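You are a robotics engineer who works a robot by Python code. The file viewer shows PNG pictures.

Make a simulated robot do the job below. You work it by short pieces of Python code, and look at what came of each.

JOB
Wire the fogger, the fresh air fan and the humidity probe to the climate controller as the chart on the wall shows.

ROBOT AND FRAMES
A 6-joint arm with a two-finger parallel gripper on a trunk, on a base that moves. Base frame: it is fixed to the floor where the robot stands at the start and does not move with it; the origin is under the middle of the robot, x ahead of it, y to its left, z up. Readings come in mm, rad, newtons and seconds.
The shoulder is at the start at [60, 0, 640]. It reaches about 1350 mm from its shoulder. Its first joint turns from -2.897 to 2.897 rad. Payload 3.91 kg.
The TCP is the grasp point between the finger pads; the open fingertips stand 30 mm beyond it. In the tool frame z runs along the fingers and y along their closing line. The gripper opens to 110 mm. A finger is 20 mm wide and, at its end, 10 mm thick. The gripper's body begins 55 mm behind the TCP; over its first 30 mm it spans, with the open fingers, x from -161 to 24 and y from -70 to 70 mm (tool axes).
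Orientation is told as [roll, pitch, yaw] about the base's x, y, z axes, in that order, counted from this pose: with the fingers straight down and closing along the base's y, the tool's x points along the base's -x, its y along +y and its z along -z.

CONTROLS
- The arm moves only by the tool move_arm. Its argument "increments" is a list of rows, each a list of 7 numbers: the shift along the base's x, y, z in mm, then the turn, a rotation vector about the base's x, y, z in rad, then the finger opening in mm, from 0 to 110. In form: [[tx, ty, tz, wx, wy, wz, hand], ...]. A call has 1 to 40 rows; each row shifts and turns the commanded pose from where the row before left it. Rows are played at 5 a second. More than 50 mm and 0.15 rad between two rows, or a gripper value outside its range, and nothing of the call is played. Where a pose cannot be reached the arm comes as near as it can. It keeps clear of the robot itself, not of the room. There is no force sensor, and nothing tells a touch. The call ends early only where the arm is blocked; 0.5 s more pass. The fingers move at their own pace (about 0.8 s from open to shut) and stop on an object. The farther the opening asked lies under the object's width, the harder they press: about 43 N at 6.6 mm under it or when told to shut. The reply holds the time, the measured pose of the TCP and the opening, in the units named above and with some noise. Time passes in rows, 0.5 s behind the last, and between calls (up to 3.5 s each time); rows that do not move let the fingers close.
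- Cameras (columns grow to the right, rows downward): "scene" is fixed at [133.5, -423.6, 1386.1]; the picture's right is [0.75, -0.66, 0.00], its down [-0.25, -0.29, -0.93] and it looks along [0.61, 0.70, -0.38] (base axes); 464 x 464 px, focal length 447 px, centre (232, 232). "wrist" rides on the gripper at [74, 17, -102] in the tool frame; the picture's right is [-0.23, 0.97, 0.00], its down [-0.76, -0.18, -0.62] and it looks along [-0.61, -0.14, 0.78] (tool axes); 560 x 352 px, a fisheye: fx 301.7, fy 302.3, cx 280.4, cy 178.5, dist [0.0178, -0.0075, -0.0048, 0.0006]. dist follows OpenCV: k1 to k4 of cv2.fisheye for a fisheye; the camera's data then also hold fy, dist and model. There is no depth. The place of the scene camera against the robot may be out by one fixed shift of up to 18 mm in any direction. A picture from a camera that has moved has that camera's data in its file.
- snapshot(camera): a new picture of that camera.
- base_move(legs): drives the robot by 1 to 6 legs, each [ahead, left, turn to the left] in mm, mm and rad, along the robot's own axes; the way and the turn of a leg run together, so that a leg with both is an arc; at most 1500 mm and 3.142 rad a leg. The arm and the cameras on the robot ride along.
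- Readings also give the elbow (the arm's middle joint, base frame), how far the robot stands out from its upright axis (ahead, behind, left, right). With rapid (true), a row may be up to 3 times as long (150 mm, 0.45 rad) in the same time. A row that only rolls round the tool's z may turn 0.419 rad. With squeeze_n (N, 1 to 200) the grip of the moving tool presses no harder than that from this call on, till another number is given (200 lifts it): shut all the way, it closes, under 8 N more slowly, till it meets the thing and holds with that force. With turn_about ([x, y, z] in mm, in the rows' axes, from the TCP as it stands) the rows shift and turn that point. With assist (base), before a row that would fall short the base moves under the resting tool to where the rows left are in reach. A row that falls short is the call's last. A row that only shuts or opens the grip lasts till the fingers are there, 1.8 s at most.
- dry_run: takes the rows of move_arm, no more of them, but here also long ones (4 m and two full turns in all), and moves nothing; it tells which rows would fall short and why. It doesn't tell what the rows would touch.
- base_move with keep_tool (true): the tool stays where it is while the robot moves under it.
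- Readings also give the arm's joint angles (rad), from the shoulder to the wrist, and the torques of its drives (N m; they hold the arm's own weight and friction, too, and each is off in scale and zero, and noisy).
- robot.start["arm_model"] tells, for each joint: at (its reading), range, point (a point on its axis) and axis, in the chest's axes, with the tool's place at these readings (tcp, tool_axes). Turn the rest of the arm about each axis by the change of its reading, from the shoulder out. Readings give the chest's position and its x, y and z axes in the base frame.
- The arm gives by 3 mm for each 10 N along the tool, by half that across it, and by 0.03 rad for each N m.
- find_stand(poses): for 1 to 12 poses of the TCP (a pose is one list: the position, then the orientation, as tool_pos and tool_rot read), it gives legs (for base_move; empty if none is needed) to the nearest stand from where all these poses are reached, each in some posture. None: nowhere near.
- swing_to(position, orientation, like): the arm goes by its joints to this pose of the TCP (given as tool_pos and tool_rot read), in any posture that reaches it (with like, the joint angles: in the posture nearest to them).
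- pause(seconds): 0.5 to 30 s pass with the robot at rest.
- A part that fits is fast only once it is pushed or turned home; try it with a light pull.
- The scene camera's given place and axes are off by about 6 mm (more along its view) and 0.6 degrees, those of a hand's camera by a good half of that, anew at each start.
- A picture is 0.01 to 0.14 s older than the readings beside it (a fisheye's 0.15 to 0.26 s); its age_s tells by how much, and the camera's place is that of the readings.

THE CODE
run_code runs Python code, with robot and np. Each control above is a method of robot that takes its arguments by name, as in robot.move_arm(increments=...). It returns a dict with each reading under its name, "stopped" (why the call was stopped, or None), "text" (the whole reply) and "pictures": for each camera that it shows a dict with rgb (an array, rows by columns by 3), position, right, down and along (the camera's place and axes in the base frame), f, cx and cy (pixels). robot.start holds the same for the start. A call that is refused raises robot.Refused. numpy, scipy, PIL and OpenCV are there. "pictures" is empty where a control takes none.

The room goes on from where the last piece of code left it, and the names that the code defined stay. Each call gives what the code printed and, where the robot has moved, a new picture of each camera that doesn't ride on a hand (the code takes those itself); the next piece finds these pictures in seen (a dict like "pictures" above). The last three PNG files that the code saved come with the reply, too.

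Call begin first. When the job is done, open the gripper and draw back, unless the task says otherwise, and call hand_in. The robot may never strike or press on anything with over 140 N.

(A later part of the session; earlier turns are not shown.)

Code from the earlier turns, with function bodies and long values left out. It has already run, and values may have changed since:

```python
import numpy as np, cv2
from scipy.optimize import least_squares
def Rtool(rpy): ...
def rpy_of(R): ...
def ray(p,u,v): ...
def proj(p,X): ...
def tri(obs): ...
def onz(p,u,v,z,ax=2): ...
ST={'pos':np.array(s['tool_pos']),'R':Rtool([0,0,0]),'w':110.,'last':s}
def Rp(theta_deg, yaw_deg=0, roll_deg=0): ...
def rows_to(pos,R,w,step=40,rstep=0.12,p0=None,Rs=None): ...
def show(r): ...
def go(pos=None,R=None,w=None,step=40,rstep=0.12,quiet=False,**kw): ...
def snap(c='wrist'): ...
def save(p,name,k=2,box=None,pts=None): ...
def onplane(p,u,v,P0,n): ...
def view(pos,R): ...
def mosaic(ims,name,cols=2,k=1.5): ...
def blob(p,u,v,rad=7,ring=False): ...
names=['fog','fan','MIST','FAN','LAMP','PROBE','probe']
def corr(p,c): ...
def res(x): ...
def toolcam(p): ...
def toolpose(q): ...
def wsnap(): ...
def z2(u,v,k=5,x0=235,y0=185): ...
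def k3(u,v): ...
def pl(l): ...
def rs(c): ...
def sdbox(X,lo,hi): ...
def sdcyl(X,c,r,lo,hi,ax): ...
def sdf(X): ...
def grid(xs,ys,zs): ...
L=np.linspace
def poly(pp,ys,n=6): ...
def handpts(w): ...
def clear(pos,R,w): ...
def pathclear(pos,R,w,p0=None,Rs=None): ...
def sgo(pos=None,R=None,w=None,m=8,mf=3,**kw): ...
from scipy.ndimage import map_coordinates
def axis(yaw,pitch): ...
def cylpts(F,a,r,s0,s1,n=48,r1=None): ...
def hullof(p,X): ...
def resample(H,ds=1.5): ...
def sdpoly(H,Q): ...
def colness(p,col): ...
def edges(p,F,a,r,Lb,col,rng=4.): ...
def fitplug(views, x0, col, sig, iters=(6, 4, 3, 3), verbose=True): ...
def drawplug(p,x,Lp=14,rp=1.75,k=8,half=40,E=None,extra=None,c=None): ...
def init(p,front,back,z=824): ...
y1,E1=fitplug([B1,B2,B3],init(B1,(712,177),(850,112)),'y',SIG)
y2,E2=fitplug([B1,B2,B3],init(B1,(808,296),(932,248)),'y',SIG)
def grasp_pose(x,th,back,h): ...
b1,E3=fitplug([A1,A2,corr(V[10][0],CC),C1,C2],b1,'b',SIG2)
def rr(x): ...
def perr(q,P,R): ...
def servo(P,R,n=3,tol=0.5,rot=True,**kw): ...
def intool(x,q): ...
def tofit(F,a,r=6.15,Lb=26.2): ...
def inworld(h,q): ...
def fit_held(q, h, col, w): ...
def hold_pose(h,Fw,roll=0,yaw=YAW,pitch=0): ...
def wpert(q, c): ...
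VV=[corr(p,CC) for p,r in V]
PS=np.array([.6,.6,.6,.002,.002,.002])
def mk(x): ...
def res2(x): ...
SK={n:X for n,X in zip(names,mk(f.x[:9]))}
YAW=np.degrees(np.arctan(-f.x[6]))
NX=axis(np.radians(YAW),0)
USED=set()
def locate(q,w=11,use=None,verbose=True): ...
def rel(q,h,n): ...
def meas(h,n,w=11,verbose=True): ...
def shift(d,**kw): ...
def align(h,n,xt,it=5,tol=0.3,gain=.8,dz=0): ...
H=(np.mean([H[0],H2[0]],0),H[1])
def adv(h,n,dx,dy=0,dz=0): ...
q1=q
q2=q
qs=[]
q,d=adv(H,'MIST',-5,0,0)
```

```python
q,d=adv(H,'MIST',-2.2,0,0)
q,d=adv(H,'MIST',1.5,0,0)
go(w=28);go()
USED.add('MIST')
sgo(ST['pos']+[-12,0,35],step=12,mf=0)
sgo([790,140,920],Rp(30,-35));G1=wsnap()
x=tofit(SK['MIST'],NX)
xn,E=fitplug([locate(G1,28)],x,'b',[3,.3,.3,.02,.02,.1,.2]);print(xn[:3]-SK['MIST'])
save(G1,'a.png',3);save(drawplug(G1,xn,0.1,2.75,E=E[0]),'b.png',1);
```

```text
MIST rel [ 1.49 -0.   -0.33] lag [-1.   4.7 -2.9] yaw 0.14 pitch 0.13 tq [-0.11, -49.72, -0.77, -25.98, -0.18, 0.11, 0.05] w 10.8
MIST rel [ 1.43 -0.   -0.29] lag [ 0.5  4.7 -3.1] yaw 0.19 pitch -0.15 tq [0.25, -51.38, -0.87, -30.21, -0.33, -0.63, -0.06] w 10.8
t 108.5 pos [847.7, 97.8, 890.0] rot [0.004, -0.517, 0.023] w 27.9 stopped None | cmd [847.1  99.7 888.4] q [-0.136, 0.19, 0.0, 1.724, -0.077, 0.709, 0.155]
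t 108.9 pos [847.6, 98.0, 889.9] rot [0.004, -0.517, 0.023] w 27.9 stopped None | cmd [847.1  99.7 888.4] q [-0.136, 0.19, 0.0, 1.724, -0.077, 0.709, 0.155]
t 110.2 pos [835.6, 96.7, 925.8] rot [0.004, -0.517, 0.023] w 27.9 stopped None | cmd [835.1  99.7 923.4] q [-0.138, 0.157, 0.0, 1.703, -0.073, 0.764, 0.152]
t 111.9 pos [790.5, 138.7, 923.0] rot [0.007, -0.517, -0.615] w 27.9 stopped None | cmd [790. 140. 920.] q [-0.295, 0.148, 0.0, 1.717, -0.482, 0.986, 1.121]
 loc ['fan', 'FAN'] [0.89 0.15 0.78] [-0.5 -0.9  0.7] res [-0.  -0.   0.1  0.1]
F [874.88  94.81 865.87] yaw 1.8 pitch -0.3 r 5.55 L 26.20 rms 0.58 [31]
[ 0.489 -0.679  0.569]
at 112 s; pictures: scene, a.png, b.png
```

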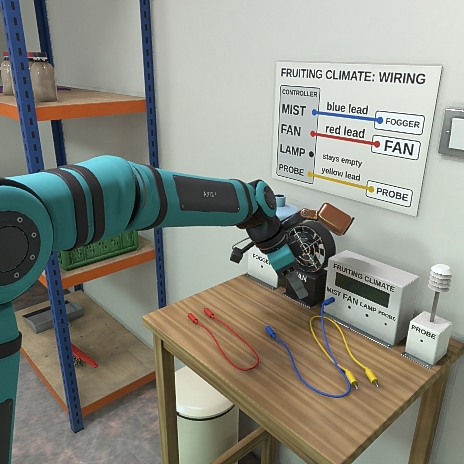

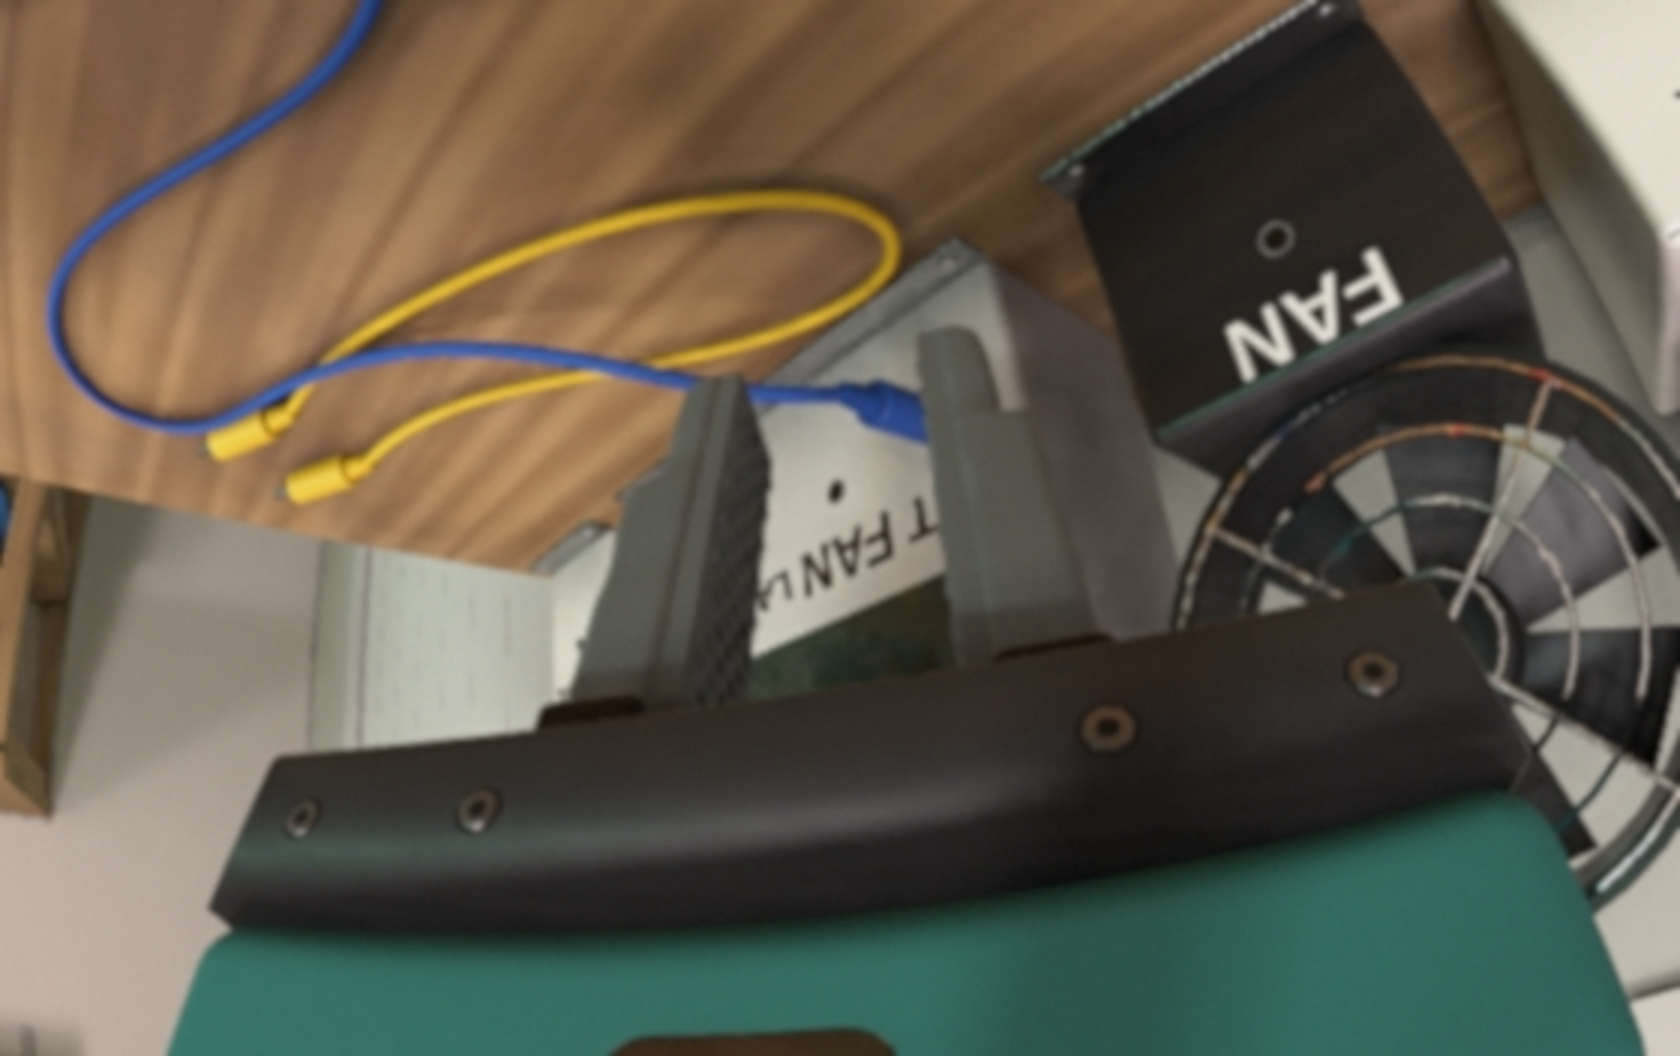

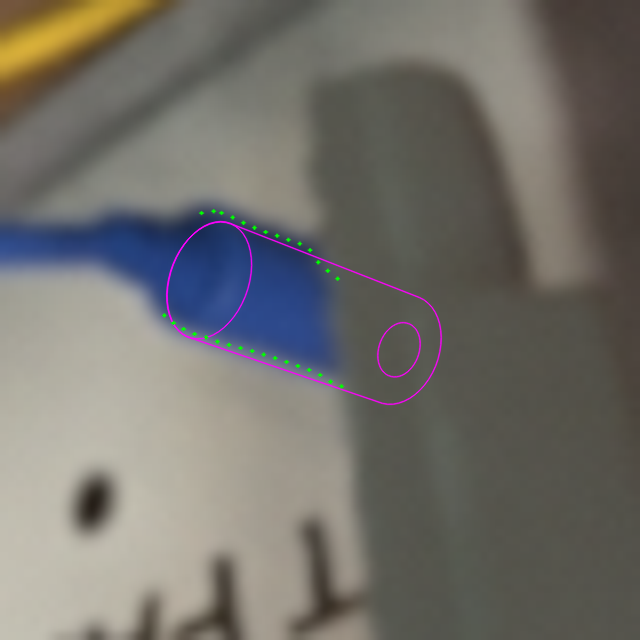

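```python
sgo(w=100);go();G1=wsnap()
save(drawplug(G1,x,0.1,2.75),'b.png',1)
for n in ['fog','fan','FAN','PROBE','probe']:
  for th,back in ((30,22),(40,20),(50,18),(54,18)):
    o=[]
    for roll in (-30,-15,0,15,30):
        R=Rp(th,YAW,roll);Ft=np.array([10,0,30])+Rp(th).T@[back,0,4.5]
        c=clear(SK[n]+NX*1.5-R@Ft,R,14);o.append((roll,c['brown'][0]))
    print(n,th,o,c['finger'])
for nm,x_ in (('b1',b1),('y2',y2),('y1',y1)):
    for th,back in ((30,22),(40,20),(54,18)):
        print(nm,th,clear(*grasp_pose(x_,th,back,1.5),28))
```

```text
t 113.4 pos [789.6, 138.0, 922.7] rot [0.002, -0.519, -0.612] w 100.2 stopped None | cmd [790. 140. 920.] q [-0.293, 0.152, 0.0, 1.716, -0.483, 0.988, 1.117]
t 113.7 pos [789.6, 138.1, 922.8] rot [0.002, -0.519, -0.612] w 100.2 stopped None | cmd [790. 140. 920.] q [-0.293, 0.152, 0.0, 1.716, -0.483, 0.988, 1.117]
fog 30 [(-30, -9.6), (-15, -15.2), (0, -15.2), (15, -15.3), (30, -23.7)] (2.8, 'fogb')
fog 40 [(-30, 0.1), (-15, -4.4), (0, -7.2), (15, -16.1), (30, -25.8)] (2.7, 'fogb')
fog 50 [(-30, 13.6), (-15, 5.8), (0, 7.0), (15, -2.1), (30, -5.2)] (3.2, 'fogb')
fog 54 [(-30, 20.3), (-15, 12.3), (0, 9.7), (15, 9.7), (30, 8.6)] (4.3, 'fogb')
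fan 30 [(-30, -16.9), (-15, -4.7), (0, -8.1), (15, -5.1), (30, -8.2)] (2.7, 'fanb')
fan 40 [(-30, -20.7), (-15, 0.3), (0, -3.0), (15, 0.0), (30, 1.5)] (2.7, 'fanb')
fan 50 [(-30, -4.3), (-15, 6.7), (0, 3.5), (15, 6.7), (30, 7.1)] (3.1, 'fanb')
fan 54 [(-30, 6.7), (-15, 12.3), (0, 10.3), (15, 11.8), (30, 8.7)] (4.2, 'fanb')
FAN 30 [(-30, -10.1), (-15, 26.6), (0, 39.6), (15, 20.7), (30, -11.5)] (1.3, 'ctrl')
FAN 40 [(-30, -10.0), (-15, 29.5), (0, 53.5), (15, 31.5), (30, -15.3)] (1.3, 'ctrl')
FAN 50 [(-30, -3.9), (-15, 32.0), (0, 60.0), (15, 32.2), (30, -6.4)] (1.7, 'ctrl')
FAN 54 [(-30, 8.1), (-15, 33.4), (0, 61.3), (15, 37.4), (30, 6.4)] (2.8, 'ctrl')
PROBE 30 [(-30, 10.9), (-15, 30.0), (0, -6.8), (15, -16.1), (30, -21.5)] (-0.8, 'ctrl')
PROBE 40 [(-30, 20.6), (-15, 28.6), (0, -7.9), (15, -18.8), (30, -21.7)] (-0.8, 'ctrl')
PROBE 50 [(-30, 26.3), (-15, 34.2), (0, -1.3), (15, -6.7), (30, -6.4)] (-0.4, 'ctrl')
PROBE 54 [(-30, 27.5), (-15, 39.1), (0, 7.1), (15, 4.8), (30, 4.8)] (0.7, 'ctrl')
probe 30 [(-30, 1.7), (-15, -5.3), (0, -7.1), (15, -5.7), (30, 30.0)] (2.3, 'prb')
probe 40 [(-30, 4.3), (-15, -6.4), (0, -8.2), (15, -6.8), (30, 28.6)] (2.3, 'prb')
probe 50 [(-30, 10.5), (-15, -0.1), (0, -1.6), (15, -0.3), (30, 34.4)] (2.7, 'prb')
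probe 54 [(-30, 16.4), (-15, 6.6), (0, 4.8), (15, 9.1), (30, 39.3)] (3.8, 'prb')
b1 30 {'finger': (1.5, 'table'), 'body': (68.1, 'table'), 'brown': (69.1, 'fan'), 'cam': (75.4, 'table'), 'wrist': (112.0, 'table')}
b1 40 {'finger': (1.5, 'table'), 'body': (57.6, 'table'), 'brown': (79.9, 'fan'), 'cam': (52.0, 'table'), 'wrist': (96.2, 'table')}
b1 54 {'finger': (1.5, 'table'), 'body': (40.1, 'table'), 'brown': (95.5, 'ctrl'), 'cam': (16.9, 'table'), 'wrist': (68.1, 'table')}
y2 30 {'finger': (1.5, 'table'), 'body': (11.4, 'ctrl'), 'brown': (107.4, 'shield'), 'cam': (7.4, 'ctrl'), 'wrist': (26.8, 'ctrl')}
y2 40 {'finger': (1.5, 'table'), 'body': (3.4, 'ctrl'), 'brown': (95.3, 'shield'), 'cam': (1.9, 'ctrl'), 'wrist': (1.3, 'ctrl')}
y2 54 {'finger': (1.5, 'table'), 'body': (-5.6, 'ctrl'), 'brown': (72.1, 'ctrl'), 'cam': (-2.4, 'ctrl'), 'wrist': (-30.3, 'ctrl')}
y1 30 {'finger': (1.5, 'table'), 'body': (44.8, 'ctrl'), 'brown': (143.4, 'shield'), 'cam': (39.4, 'ctrl'), 'wrist': (49.7, 'ctrl')}
y1 40 {'finger': (1.5, 'table'), 'body': (36.6, 'ctrl'), 'brown': (126.6, 'ctrl'), 'cam': (33.8, 'ctrl'), 'wrist': (26.5, 'ctrl')}
y1 54 {'finger': (1.5, 'table'), 'body': (27.3, 'ctrl'), 'brown': (102.8, 'ctrl'), 'cam': (16.9, 'table'), 'wrist': (-8.0, 'ctrl')}
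at 114 s; pictures: scene, b.png
```

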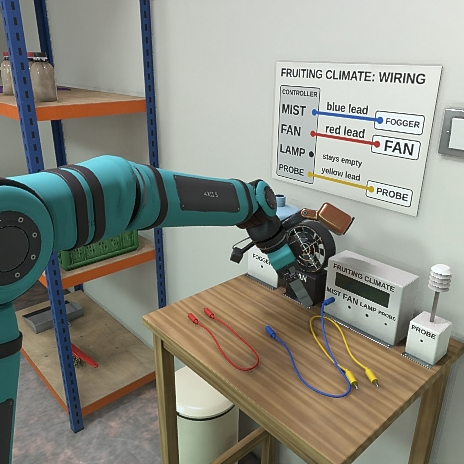

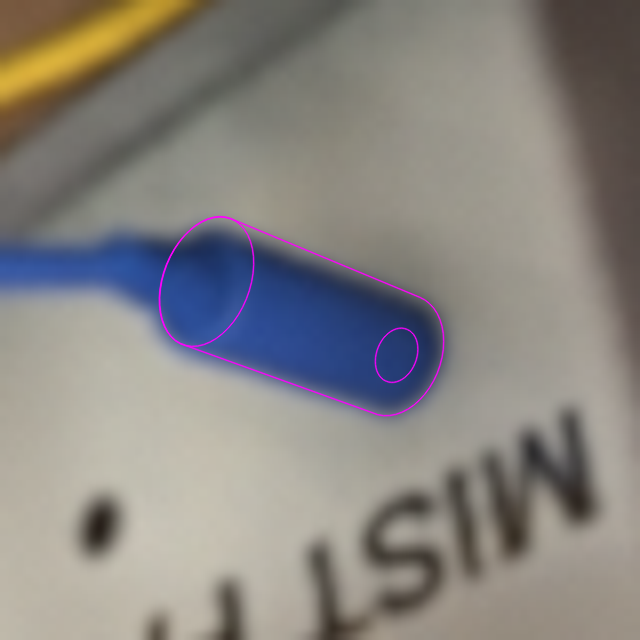

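```python
sgo([720,110,940],Rp(30,20),w=28)
Pg,Rg=grasp_pose(b1,54,18,1.5)
sgo(Pg+[0,0,85],Rp(35,69));C1b=wsnap()
sgo(Pg+[0,0,40],Rg);C2b=wsnap()
b1o=b1.copy()
b1n,E=fitplug([C1b,C2b],b1,'b',[5,5,.3,.2,.005,.1,.3]);print(b1)
save(C2b,'a.png',3)
mosaic([drawplug(p,b1,10,2.75,E=e,k=8) for p,e in zip([C1b,C2b],E)],'m.png',2,1);
```

```text
t 116.3 pos [720.6, 108.0, 943.4] rot [0.007, -0.515, 0.345] w 27.7 stopped None | cmd [720. 110. 940.] q [-0.126, -0.03, 0.0, 1.888, 0.164, 0.782, -0.309]
t 118.7 pos [709.1, 110.3, 932.8] rot [0.007, -0.61, 1.203] w 27.7 stopped None | cmd [709.4 114.1 932.2] q [-0.002, 0.04, 0.0, 1.847, 0.644, 1.105, -1.457]
t 120.2 pos [710.4, 110.7, 889.6] rot [0.007, -0.937, 1.215] w 27.7 stopped None | cmd [709.4 114.1 887.2] q [0.075, 0.068, 0.0, 1.988, 1.075, 1.082, -1.838]
F [725.  153.4 824.7] yaw 70.7 pitch 0.7 r 6.14 L 25.88 rms 0.67 [49, 49]
[722.022 148.277 826.514   1.217   0.009   6.227  25.977]
at 121 s; pictures: scene, a.png, m.png
```

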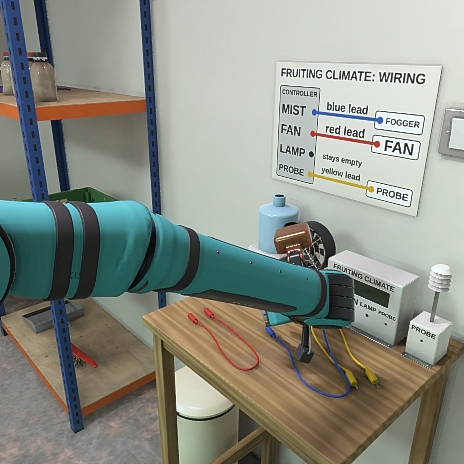

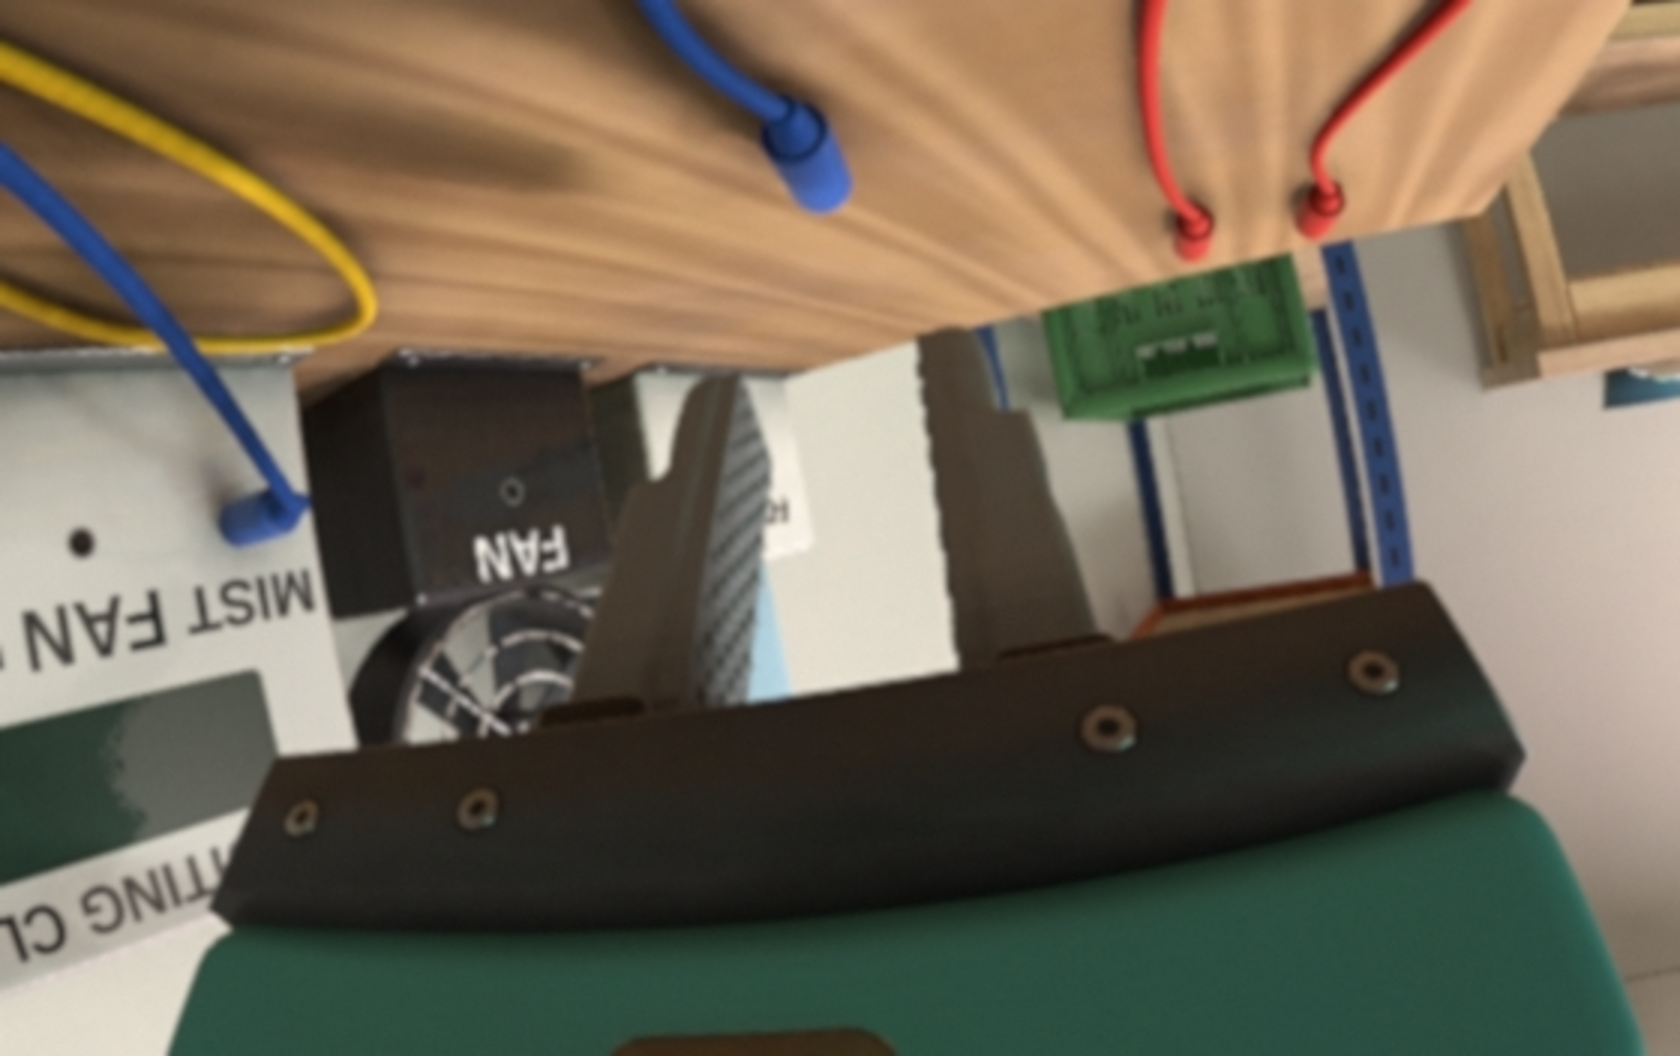

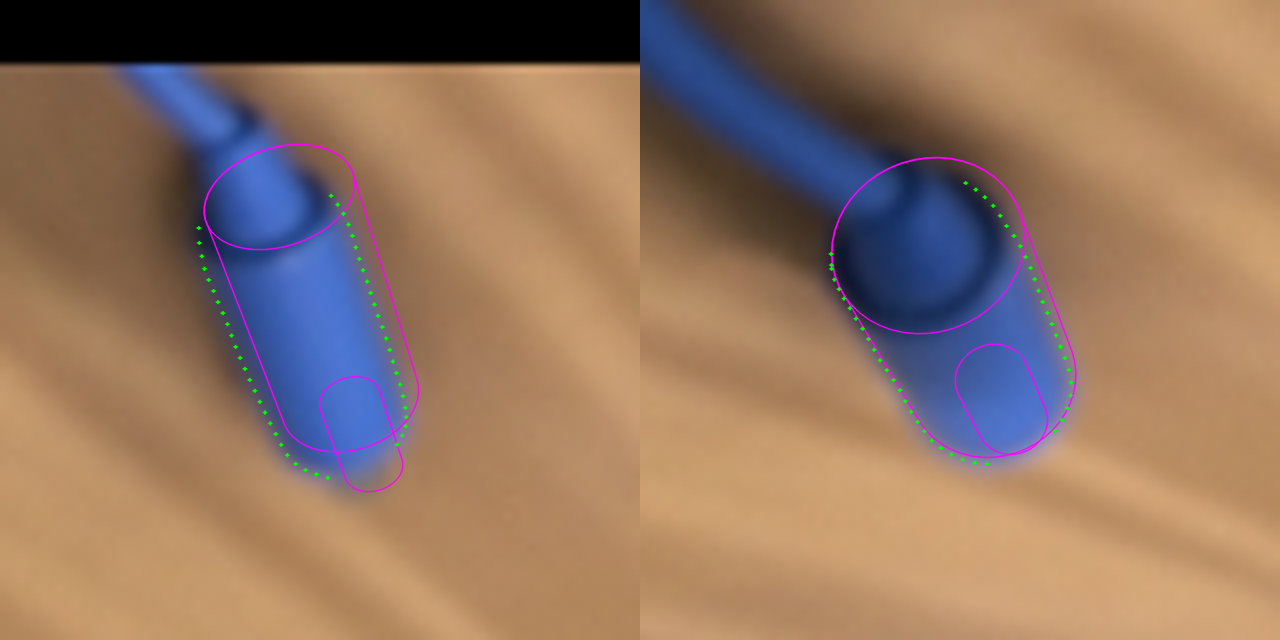

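```python
def tryloc(q,w,verbose=True):
    try: return locate(q,w,verbose=verbose)
    except ValueError: 
        print(' no sockets');return q
def fitflat(views,x0,col,z=826.4):
    x=x0.copy();x[2]=z;x[4]=0;x[5:]=[6.15 if col=='b' else 6.3,26.2]
    return fitplug(views,x,col,[8,8,.05,.3,.001,.05,.1])
L1=tryloc(C1b,28);L2=tryloc(C2b,28)
for v in ([L1],[L2],[C1b],[C2b]): fitflat(v,b1n,'b')
b1,E=fitflat([L1,L2],b1n,'b')
Pg,Rg=grasp_pose(b1,54,18,1.5)
sgo(Pg+[0,0,14],Rg);C3b=servo(Pg+[0,0,10],Rg,n=2,tol=.7)
L3=tryloc(C3b,28);x3,E=fitflat([L3],b1,'b');print(intool(b1,L3),toolpose(L3)[0]-Pg)
save(drawplug(L3,b1,10,2.75,E=E[0],k=8,half=60),'a.png',1);
```

```text
loc ['fan', 'FAN'] [-0.39 -0.24 -0.  ] [ 0.7  0.3 -0.2] res [ 0.4  0.2 -0.1 -0.1]
 loc ['fan', 'FAN'] [-0.17 -0.24  1.19] [-0.  -1.   0.1] res [ 0.3  0.  -0.1  0. ]
F [723.95 150.55 826.4 ] yaw 70.4 pitch -0.0 r 6.11 L 26.18 rms 0.20 [50]
F [724.42 152.97 826.4 ] yaw 70.2 pitch 0.0 r 6.09 L 26.20 rms 0.22 [48]
F [724.36 150.7  826.4 ] yaw 70.4 pitch -0.0 r 6.11 L 26.18 rms 0.20 [50]
F [723.21 150.48 826.39] yaw 70.2 pitch 0.0 r 5.97 L 26.20 rms 0.22 [46]
F [724.1  151.79 826.4 ] yaw 70.6 pitch 0.0 r 6.09 L 26.18 rms 0.47 [49, 47]
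t 121.5 pos [712.2, 114.1, 864.8] rot [0.005, -0.936, 1.233] w 27.7 stopped None | cmd [712.  117.5 861.2] q [0.07, 0.096, 0.0, 2.005, 1.091, 1.07, -1.89]
servo err [-0.11 -1.06  0.31] [-0.002 -0.003  0.001] cmd-P [-1.2  6.7 -2.5]
 loc ['fan', 'FAN'] [-0.7   0.56  1.28] [-0.4 -1.2  1.4] res [ 0.7 -0.  -0.   0. ]
F [726.78 156.58 826.41] yaw 69.5 pitch 0.0 r 6.26 L 26.22 rms 0.21 [50]
(array([ 5.144, -1.17 , 47.037]), array([-0.587, -0.   ,  0.809])) [-0.597  1.628 10.964]
at 124 s; pictures: scene, a.png
```

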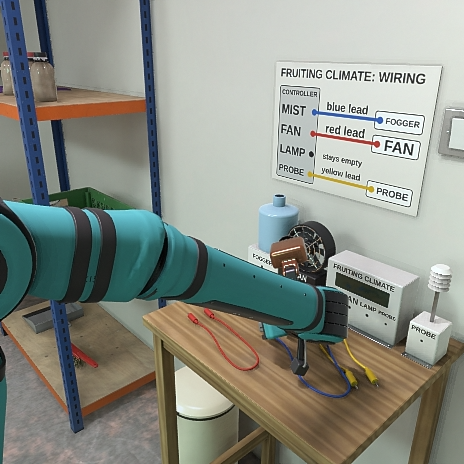

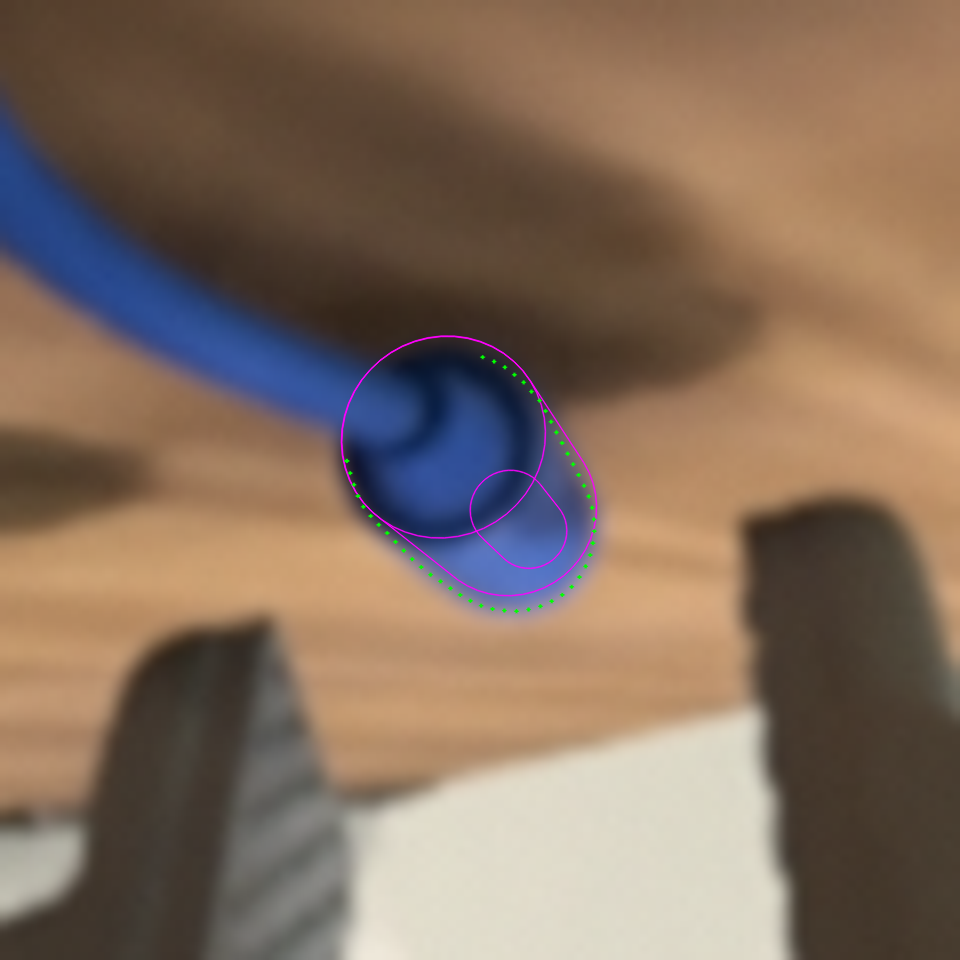

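```python
x=b1.copy();x[4]=0
b1,E=fitplug([L1,L2,L3],x,'b',[8,8,3,.3,.001,.05,.1])
def descend(x,Pg,Rg,col,Lq,w=28,hz=4.9):
    # go so that plug axis is hz above finger corner, using in-tool plug position from the current view
    P,R=toolpose(Lq);e=Pg-P
    sgo(ST['pos']+e+[0,0,2.5],mf=-5,step=5,quiet=True)
    for i in range(3):
        q=wsnap();a=axis(x[3],0);P,R=toolpose(q)
        # slide camera sideways/up to match the plug in the picture
        xi,E=fitplug([q],x,col,[.01,.01,.01,.01,.001,.05,.1],iters=(4,),verbose=False)
        ny=np.cross([0,0,1],a)
        for rng in (4,3):
            E=edges(q,xi[:3],a,x[5],x[6],col,rng)
            f=least_squares(lambda c:sdpoly(hullof(q,cylpts(x[:3]+c[0]*ny+[0,0,c[1]],a,x[5],-x[6],0)),E),[0,0],loss='soft_l1',f_scale=.5)
            xi=x.copy();xi[:3]=x[:3]+f.x[0]*ny+[0,0,f.x[1]]
        Lc=P+R@[10,0,30];v=xi[:3]-Lc;print('F from corner: ahead %.2f left %.2f up %.2f'%(v@a,v@ny,v[2]),'adj',f.x.round(2))
        if abs(v[2]-hz)<.5 and abs(v@ny)<1: break
        if i<2: sgo(ST['pos']+ny*(v@ny)*.8+[0,0,(v[2]-hz)*.85],mf=-5,quiet=True)
    return q,xi,E
TZ=b1[2]-6.5;print(TZ)
Pg,Rg=grasp_pose(b1,54,18,1.6)
q5,x5,E=descend(b1,Pg,Rg,'b',L3)
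save(drawplug(q5,x5,10,2.75,E=E,k=8,half=60),'a.png',1);
```

```text
F [723.13 149.43 827.93] yaw 69.8 pitch 0.0 r 5.95 L 26.17 rms 0.45 [49, 49, 48]
821.4301851334944
F from corner: ahead 19.12 left -0.82 up 1.84 adj [-0.54 -1.09]
F from corner: ahead 18.69 left -0.28 up 4.35 adj [-0.34 -0.94]
F from corner: ahead 18.35 left 0.43 up 5.67 adj [ 0.1  -0.26]
at 128 s; pictures: scene, a.png
```

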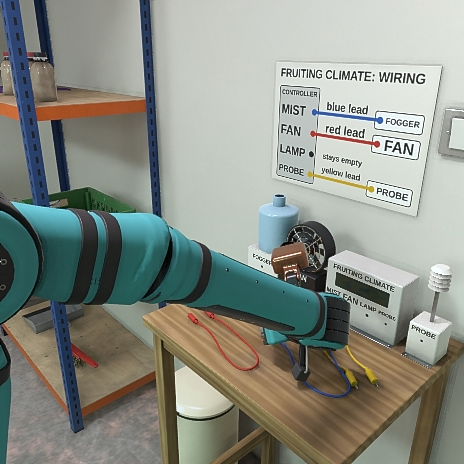

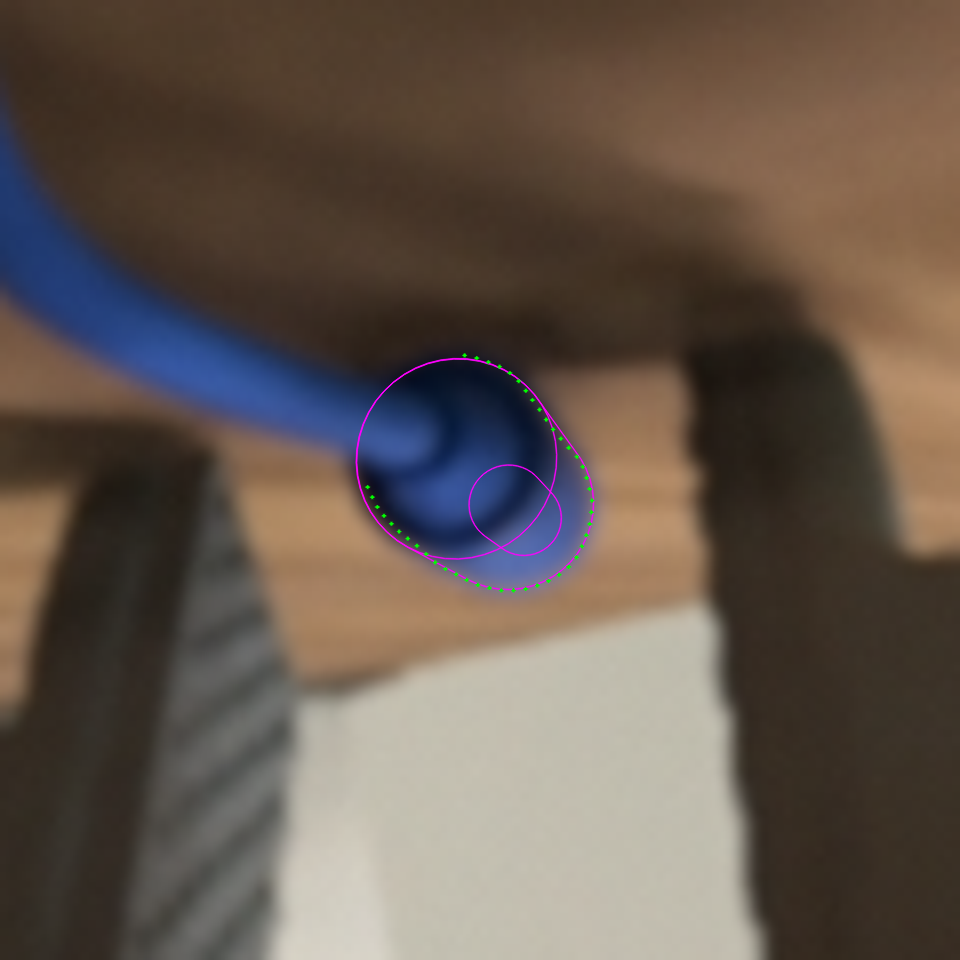

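```python
h5=intool(x5,q5);print(h5)
go(w=16);r=go(w=0)
go(ST['pos']+[0,0,20],step=8);C7=wsnap()
h5=(h5[0],h5[1]*[1,0,1]);H,E=fit_held(C7,h5,'b',11);print(H)
P,R=hold_pose(H,[765,215,875],yaw=50);sgo(P,R,step=15)
P,R=hold_pose(H,[800,280,875],yaw=25);sgo(P,R,step=15)
P,R=hold_pose(H,SK['fog']-NX*45+[0,-12,-8],yaw=YAW);sgo(P,R,step=15)
D1=wsnap();H2,E2=fit_held(D1,H,'b',11)
q=locate(D1);print(rel(q,H2,'fog'))
save(D1,'a.png',3,pts=proj(q,[SK[n] for n in names]))
mosaic([drawplug(toolcam(C7),tofit(*H),11,2.75,E=E),drawplug(toolcam(D1),tofit(*H2),11,2.75,E=E2)],'m.png',2,1);
```

```text
(array([-5.395,  0.247, 41.495]), array([-0.589, -0.01 ,  0.808]))
t 128.1 pos [710.9, 117.0, 845.9] rot [0.004, -0.942, 1.225] w 15.7 stopped None | cmd [710.8 120.  844.7] q [0.066, 0.105, 0.0, 2.035, 1.121, 1.047, -1.927]
t 129.0 pos [711.2, 116.9, 846.3] rot [0.009, -0.942, 1.225] w 10.7 stopped None | cmd [710.8 120.  844.7] q [0.068, 0.105, 0.0, 2.033, 1.121, 1.047, -1.925]
t 130.1 pos [710.9, 116.0, 866.3] rot [0.009, -0.942, 1.225] w 10.7 stopped None | cmd [710.8 120.  864.7] q [0.068, 0.089, 0.0, 2.012, 1.101, 1.065, -1.888]
held shift [-0.286 -0.101] rms 0.97 27
(array([-5.313, -0.04 , 41.554]), array([-0.589, -0.   ,  0.808]))
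t 132.3 pos [741.7, 184.3, 896.5] rot [0.015, -0.939, 0.867] w 10.7 stopped None | cmd [741.4 186.9 895.2] q [-0.098, 0.038, 0.0, 2.009, 1.141, 0.679, -1.564]
t 134.1 pos [766.9, 261.1, 896.4] rot [0.003, -0.94, 0.44] w 10.7 stopped None | cmd [766.7 264.5 895.2] q [-0.33, 0.054, 0.0, 1.993, 0.539, 0.178, -0.597]
t 135.8 pos [786.8, 302.2, 881.2] rot [-0.001, -0.938, 0.024] w 10.7 stopped None | cmd [787.3 305.7 878.3] q [-0.49, 0.138, 0.0, 1.92, -1.107, 0.417, 1.358]
held shift [-0.805 -0.507] rms 0.5 28
 loc ['fan', 'LAMP', 'PROBE'] [0.02 0.26 0.63] [-0.5 -0.4  0. ] res [ 0.2  0.  -0.3  3.3  0.2 -0.3]
(array([-46.98 , -17.457,  -5.096]), array([ 1.   ,  0.004, -0.003]))
at 136 s; pictures: scene, a.png, m.png
```

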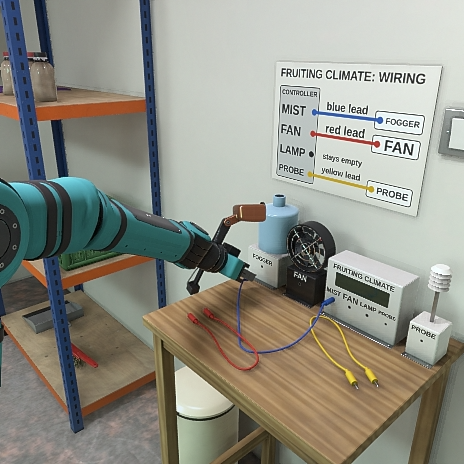

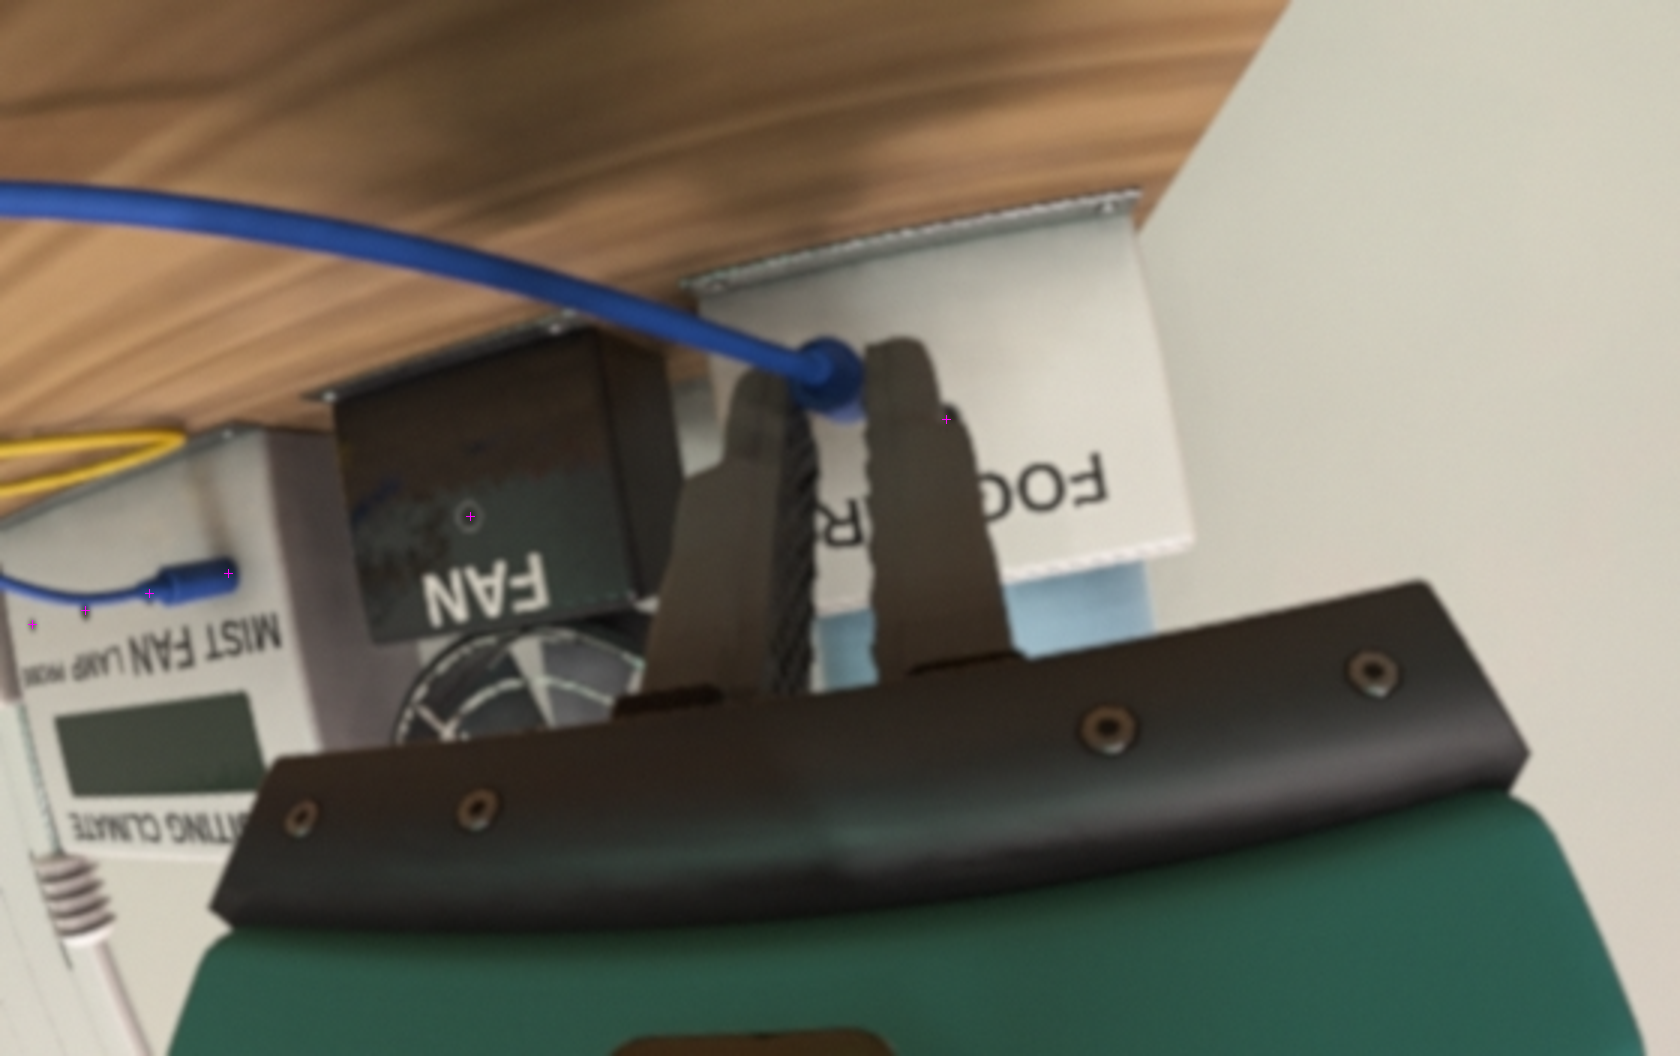

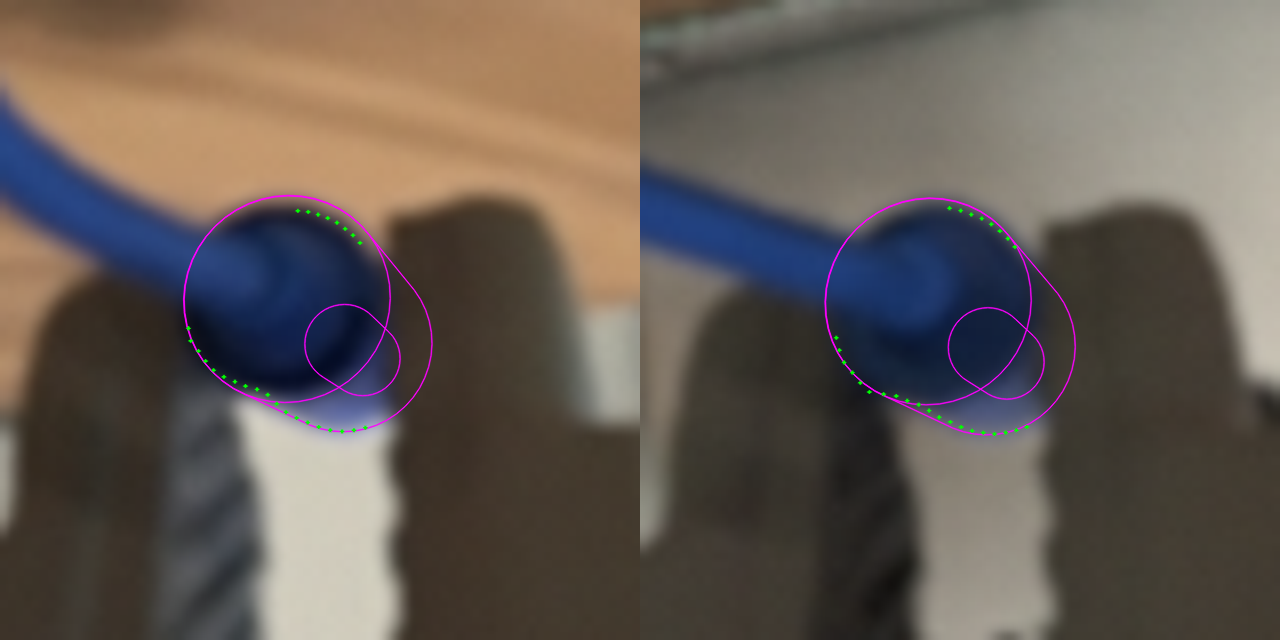

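```python
from scipy.optimize import minimize
U_=set(USED);USED.clear()
REF={i:locate(VV[i],110) for i in (1,2,3,4)}
USED.update(U_)
def facept(y,z): 
    y=np.asarray(y,float);z=np.asarray(z,float)
    return np.stack([SK['MIST'][0]-np.tan(np.radians(YAW))*(y-SK['MIST'][1]),y,z+0*y],-1)
def gray(p): return p['rgb'].astype(float).mean(2)
def occl(q,uv,w,marg=3):
    tq=toolcam(q);Hs=[hullof(tq,grid([-10,10],[sg*(w/2),sg*(w/2+11)],[31,-55])) for sg in(-1,1)]+[hullof(tq,grid([-10,10],[sg*(w/2),sg*(w/2+16)],[2,-55])) for sg in(-1,1)]
    if w<15: Hs.append(hullof(tq,grid([-12,12],[-8,8],[45,-55])))
    o=np.min([sdpoly(h,uv) for h in Hs],0)<marg
    o|=(uv[:,0]<3)|(uv[:,0]>556)|(uv[:,1]<3)|(uv[:,1]>267-uv[:,0]*.155-marg)
    I=q['rgb'].astype(int);sat=((I.max(2)-I.min(2))>45).astype(np.uint8);sat=cv2.dilate(sat,np.ones((7,7),np.uint8))
    ij=np.round(uv).astype(int);o|=sat[ij[:,1].clip(0,351),ij[:,0].clip(0,559)]>0
    return o
PATCH=[]
def addp(i,ys,z,hw=8,hh=9):
    for y in ys:
        Y,Z=np.meshgrid(np.arange(y-hw,y+hw+.1,.6),np.arange(z-hh,z+hh+.1,.6));X=facept(Y.ravel(),Z.ravel());uv=proj(REF[i],X)
        if occl(REF[i],uv,110).mean()>0: print('skip',i,y);continue
        PATCH.append((X,map_coordinates(gray(REF[i]),[uv[:,1],uv[:,0]],order=3),facept(y,z),Y.shape))
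ims=[]
for i,(ya,yb) in {1:(260,380),2:(133,253),3:(0,120),4:(-150,-30)}.items():
    Y,Z=np.meshgrid(np.arange(yb,ya,-.25),np.arange(925,835,-.25));uv=proj(REF[i],facept(Y,Z))
    ims.append(cv2.remap(REF[i]['rgb'],uv[...,0].astype('f'),uv[...,1].astype('f'),cv2.INTER_CUBIC))
mosaic(ims,'m.png',2,1.5);
```

```text
loc ['fog', 'MIST', 'FAN', 'LAMP'] [ 0.13 -0.   -0.02] [ 0.4 -0.  -0.1] res [-0.   0.   0.1 -0.  -0.  -0.  -0.   0. ]
 loc ['fog', 'fan', 'FAN', 'LAMP', 'PROBE', 'probe'] [-0.44  0.29  0.34] [ 0.1 -0.1  1.7] res [ 0.1  0.   0.  -0.  -0.1 -0.  -0.   0.1  0.   0.   0.1 -0. ]
 loc ['fan', 'MIST', 'FAN', 'LAMP', 'probe'] [0.05 0.12 0.02] [-1.4 -0.1  0.5] res [ 0.  -0.  -0.   0.   0.  -0.  -0.  -0.1  0.   0.1]
 loc ['MIST', 'FAN', 'PROBE', 'probe'] [ 0.04  0.14 -0.3 ] [ 0.5  0.2 -0.3] res [-0.  0. -0.  0.  0. -0. -0. -0.]
at 136 s; pictures: m.png
```

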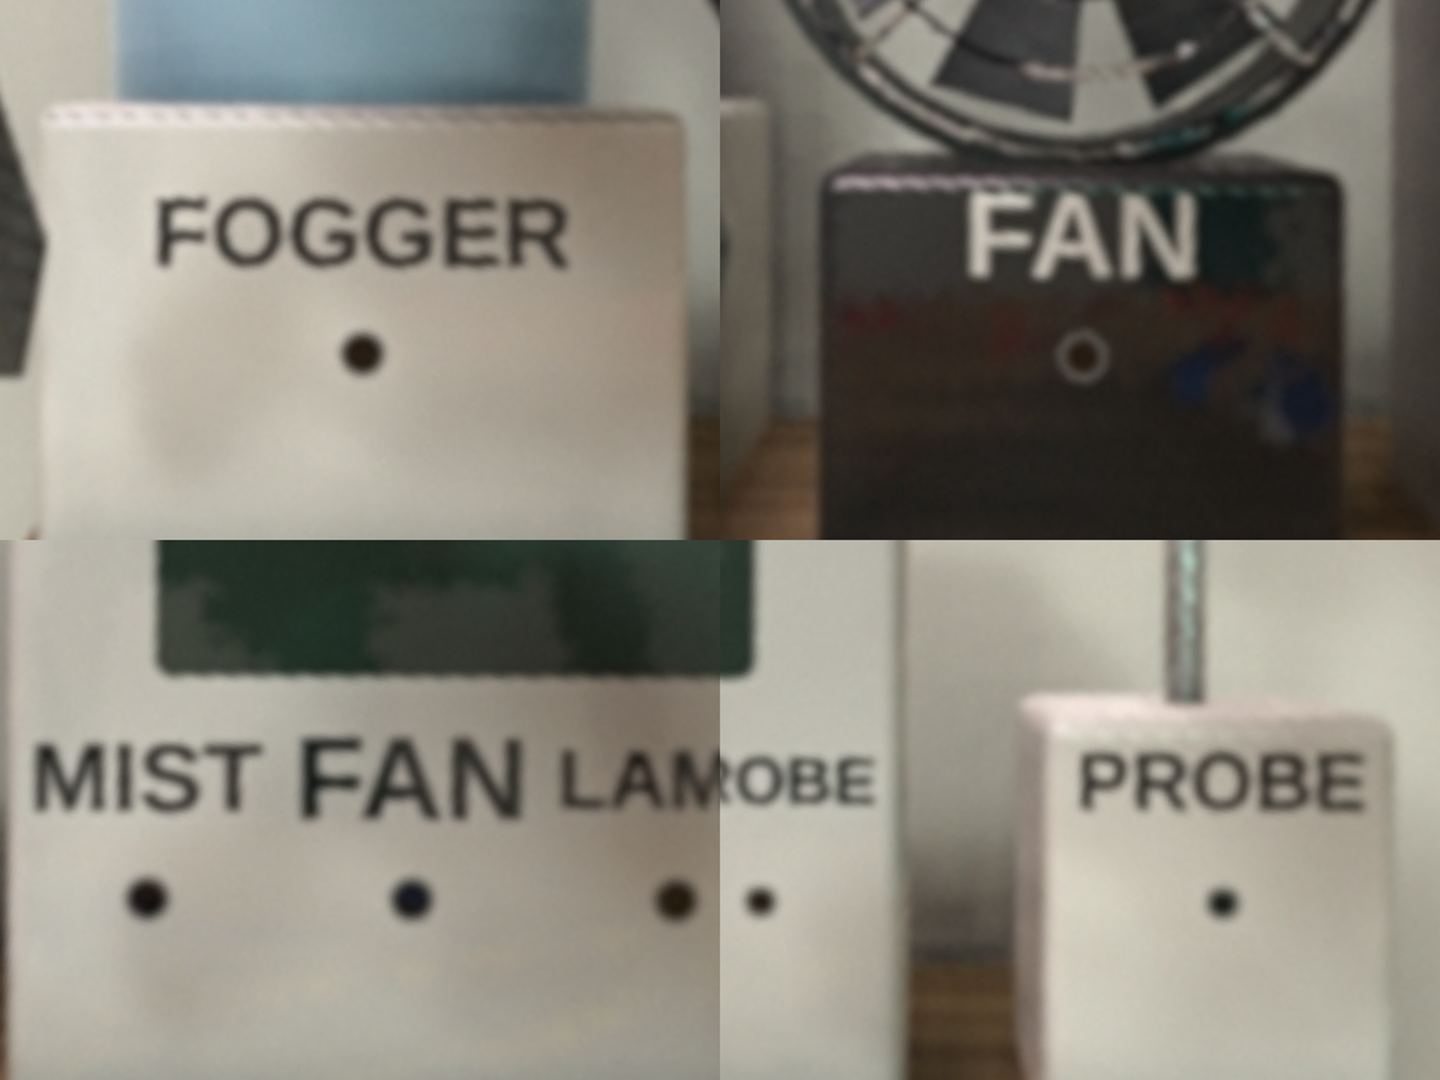

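```python
PATCH=[]
addp(1,[350,340,330,310,300,289],886,6.5,9)
addp(2,[207,193,179],884.5,7,7.5)
addp(3,[108,95,82,63,50,38,22,8],885.5,7,9)
addp(4,[-40,-50],885,7,7.5);addp(4,[-96,-108,-120,-132],884.5,6.5,6.5)
print(len(PATCH))
def locate(q,w=11,use=None,verbose=True):
    G=gray(q);obs=[];tags=[]
    for n in names:
        if n in USED: continue
        uv=proj(q,SK[n]);t=L(0,6.28,12)
        if occl(q,uv+6*np.c_[np.cos(t),np.sin(t)],w,1).any(): continue
        b=blob(q,*uv,ring=(n=='fan'),rad=8.5 if n=='fan' else 7)
        if np.linalg.norm(b-uv)<4: obs.append((SK[n],b,.4 if n=='fan' else .2));tags.append(n)
    for X,I,C,sh in PATCH:
        uv=proj(q,X);o=occl(q,uv,w)
        if o.mean()>.25 or np.ptp(uv[:,0])<12: continue
        uv=uv[~o];I0=I[~o]-I[~o].mean();I0/=np.linalg.norm(I0)
        def ncc(d):
            v=map_coordinates(G,[uv[:,1]+d[1],uv[:,0]+d[0]],order=1);v=v-v.mean();return -(v@I0)/np.linalg.norm(v)
        d0=min(([a,b] for a in range(-3,4) for b in range(-3,4)),key=ncc)
        m=minimize(ncc,d0,method='Nelder-Mead',options=dict(xatol=.02,fatol=1e-5,initial_simplex=np.array(d0)+np.array([[0,0],[.5,0],[0,.5]])))
        if m.fun<-.85: obs.append((C,proj(q,C)+m.x,.3));tags.append(int(C[1]))
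    if not obs:
        print(' nothing seen');return q
    def rr(c):
        Q=wpert(q,c);return np.r_[np.concatenate([(proj(Q,X)-b)/s_ for X,b,s_ in obs]),c/PS/[1.3,1.3,1.3,.7,.7,.7]]
    f=least_squares(rr,np.zeros(6),x_scale=PS,loss='soft_l1')
    if verbose: print(' loc',tags,f.x[:3].round(2),(f.x[3:]*1000).round(1),'res',f.fun[:-6].round(1))
    return wpert(q,f.x)
H=(np.array([h5[0][0],-0.35,h5[0][2]]),h5[1])
q=locate(D1);d,a=rel(q,H,'fog');print(d)
shift([12,-d[1],-d[2]],step=10)
q,d,a=meas(H,'fog')
q,d=align(H,'fog',-17,it=3,tol=.4)
print(clear(*toolpose(q),11))
save(q,'a.png',3,pts=proj(q,[SK[n] for n in names]));
```

```text
23
 loc ['fan', 350, 340, 207, 193, 179, 108, 95, 82] [0.17 0.48 0.94] [ 0.6 -0.2 -0.4] res [ 0.7 -0.3 -0.3  0.4  0.1  0.4  0.2 -0.1  0.2 -0.4  0.3 -1.2 -0.2  0.9 -0.4  0.2 -0.5  0. ]
[-46.833 -16.741  -4.188]
 loc ['fan', 207, 193, 179, 108] [-0.15  0.16  1.44] [-0.6 -0.2 -0.1] res [ 0.4 -1.2 -0.1  0.7 -0.1 -0.   0.2 -0.4 -0.2  1.2]
fog rel [-35.24   0.87  -0.28] yaw 0.20 pitch -0.23 cmd [798.9 322.7 882.5]
fog rel [-35.24   0.86  -0.3 ] yaw 0.19 pitch -0.23 cmd [798.9 322.7 882.5]
fog rel [-16.74  -0.37   0.7 ] yaw 0.16 pitch -0.18 cmd [817.2 322.5 882.8]
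fog rel [-16.48  -0.31  -0.06] yaw 0.18 pitch -0.21 cmd [817.2 322.8 882.2]
{'finger': (22.6, 'fogb'), 'body': (76.8, 'bottle'), 'brown': (23.7, 'bottle'), 'cam': (55.2, 'table'), 'wrist': (106.4, 'table')}
at 141 s; pictures: scene, a.png
```

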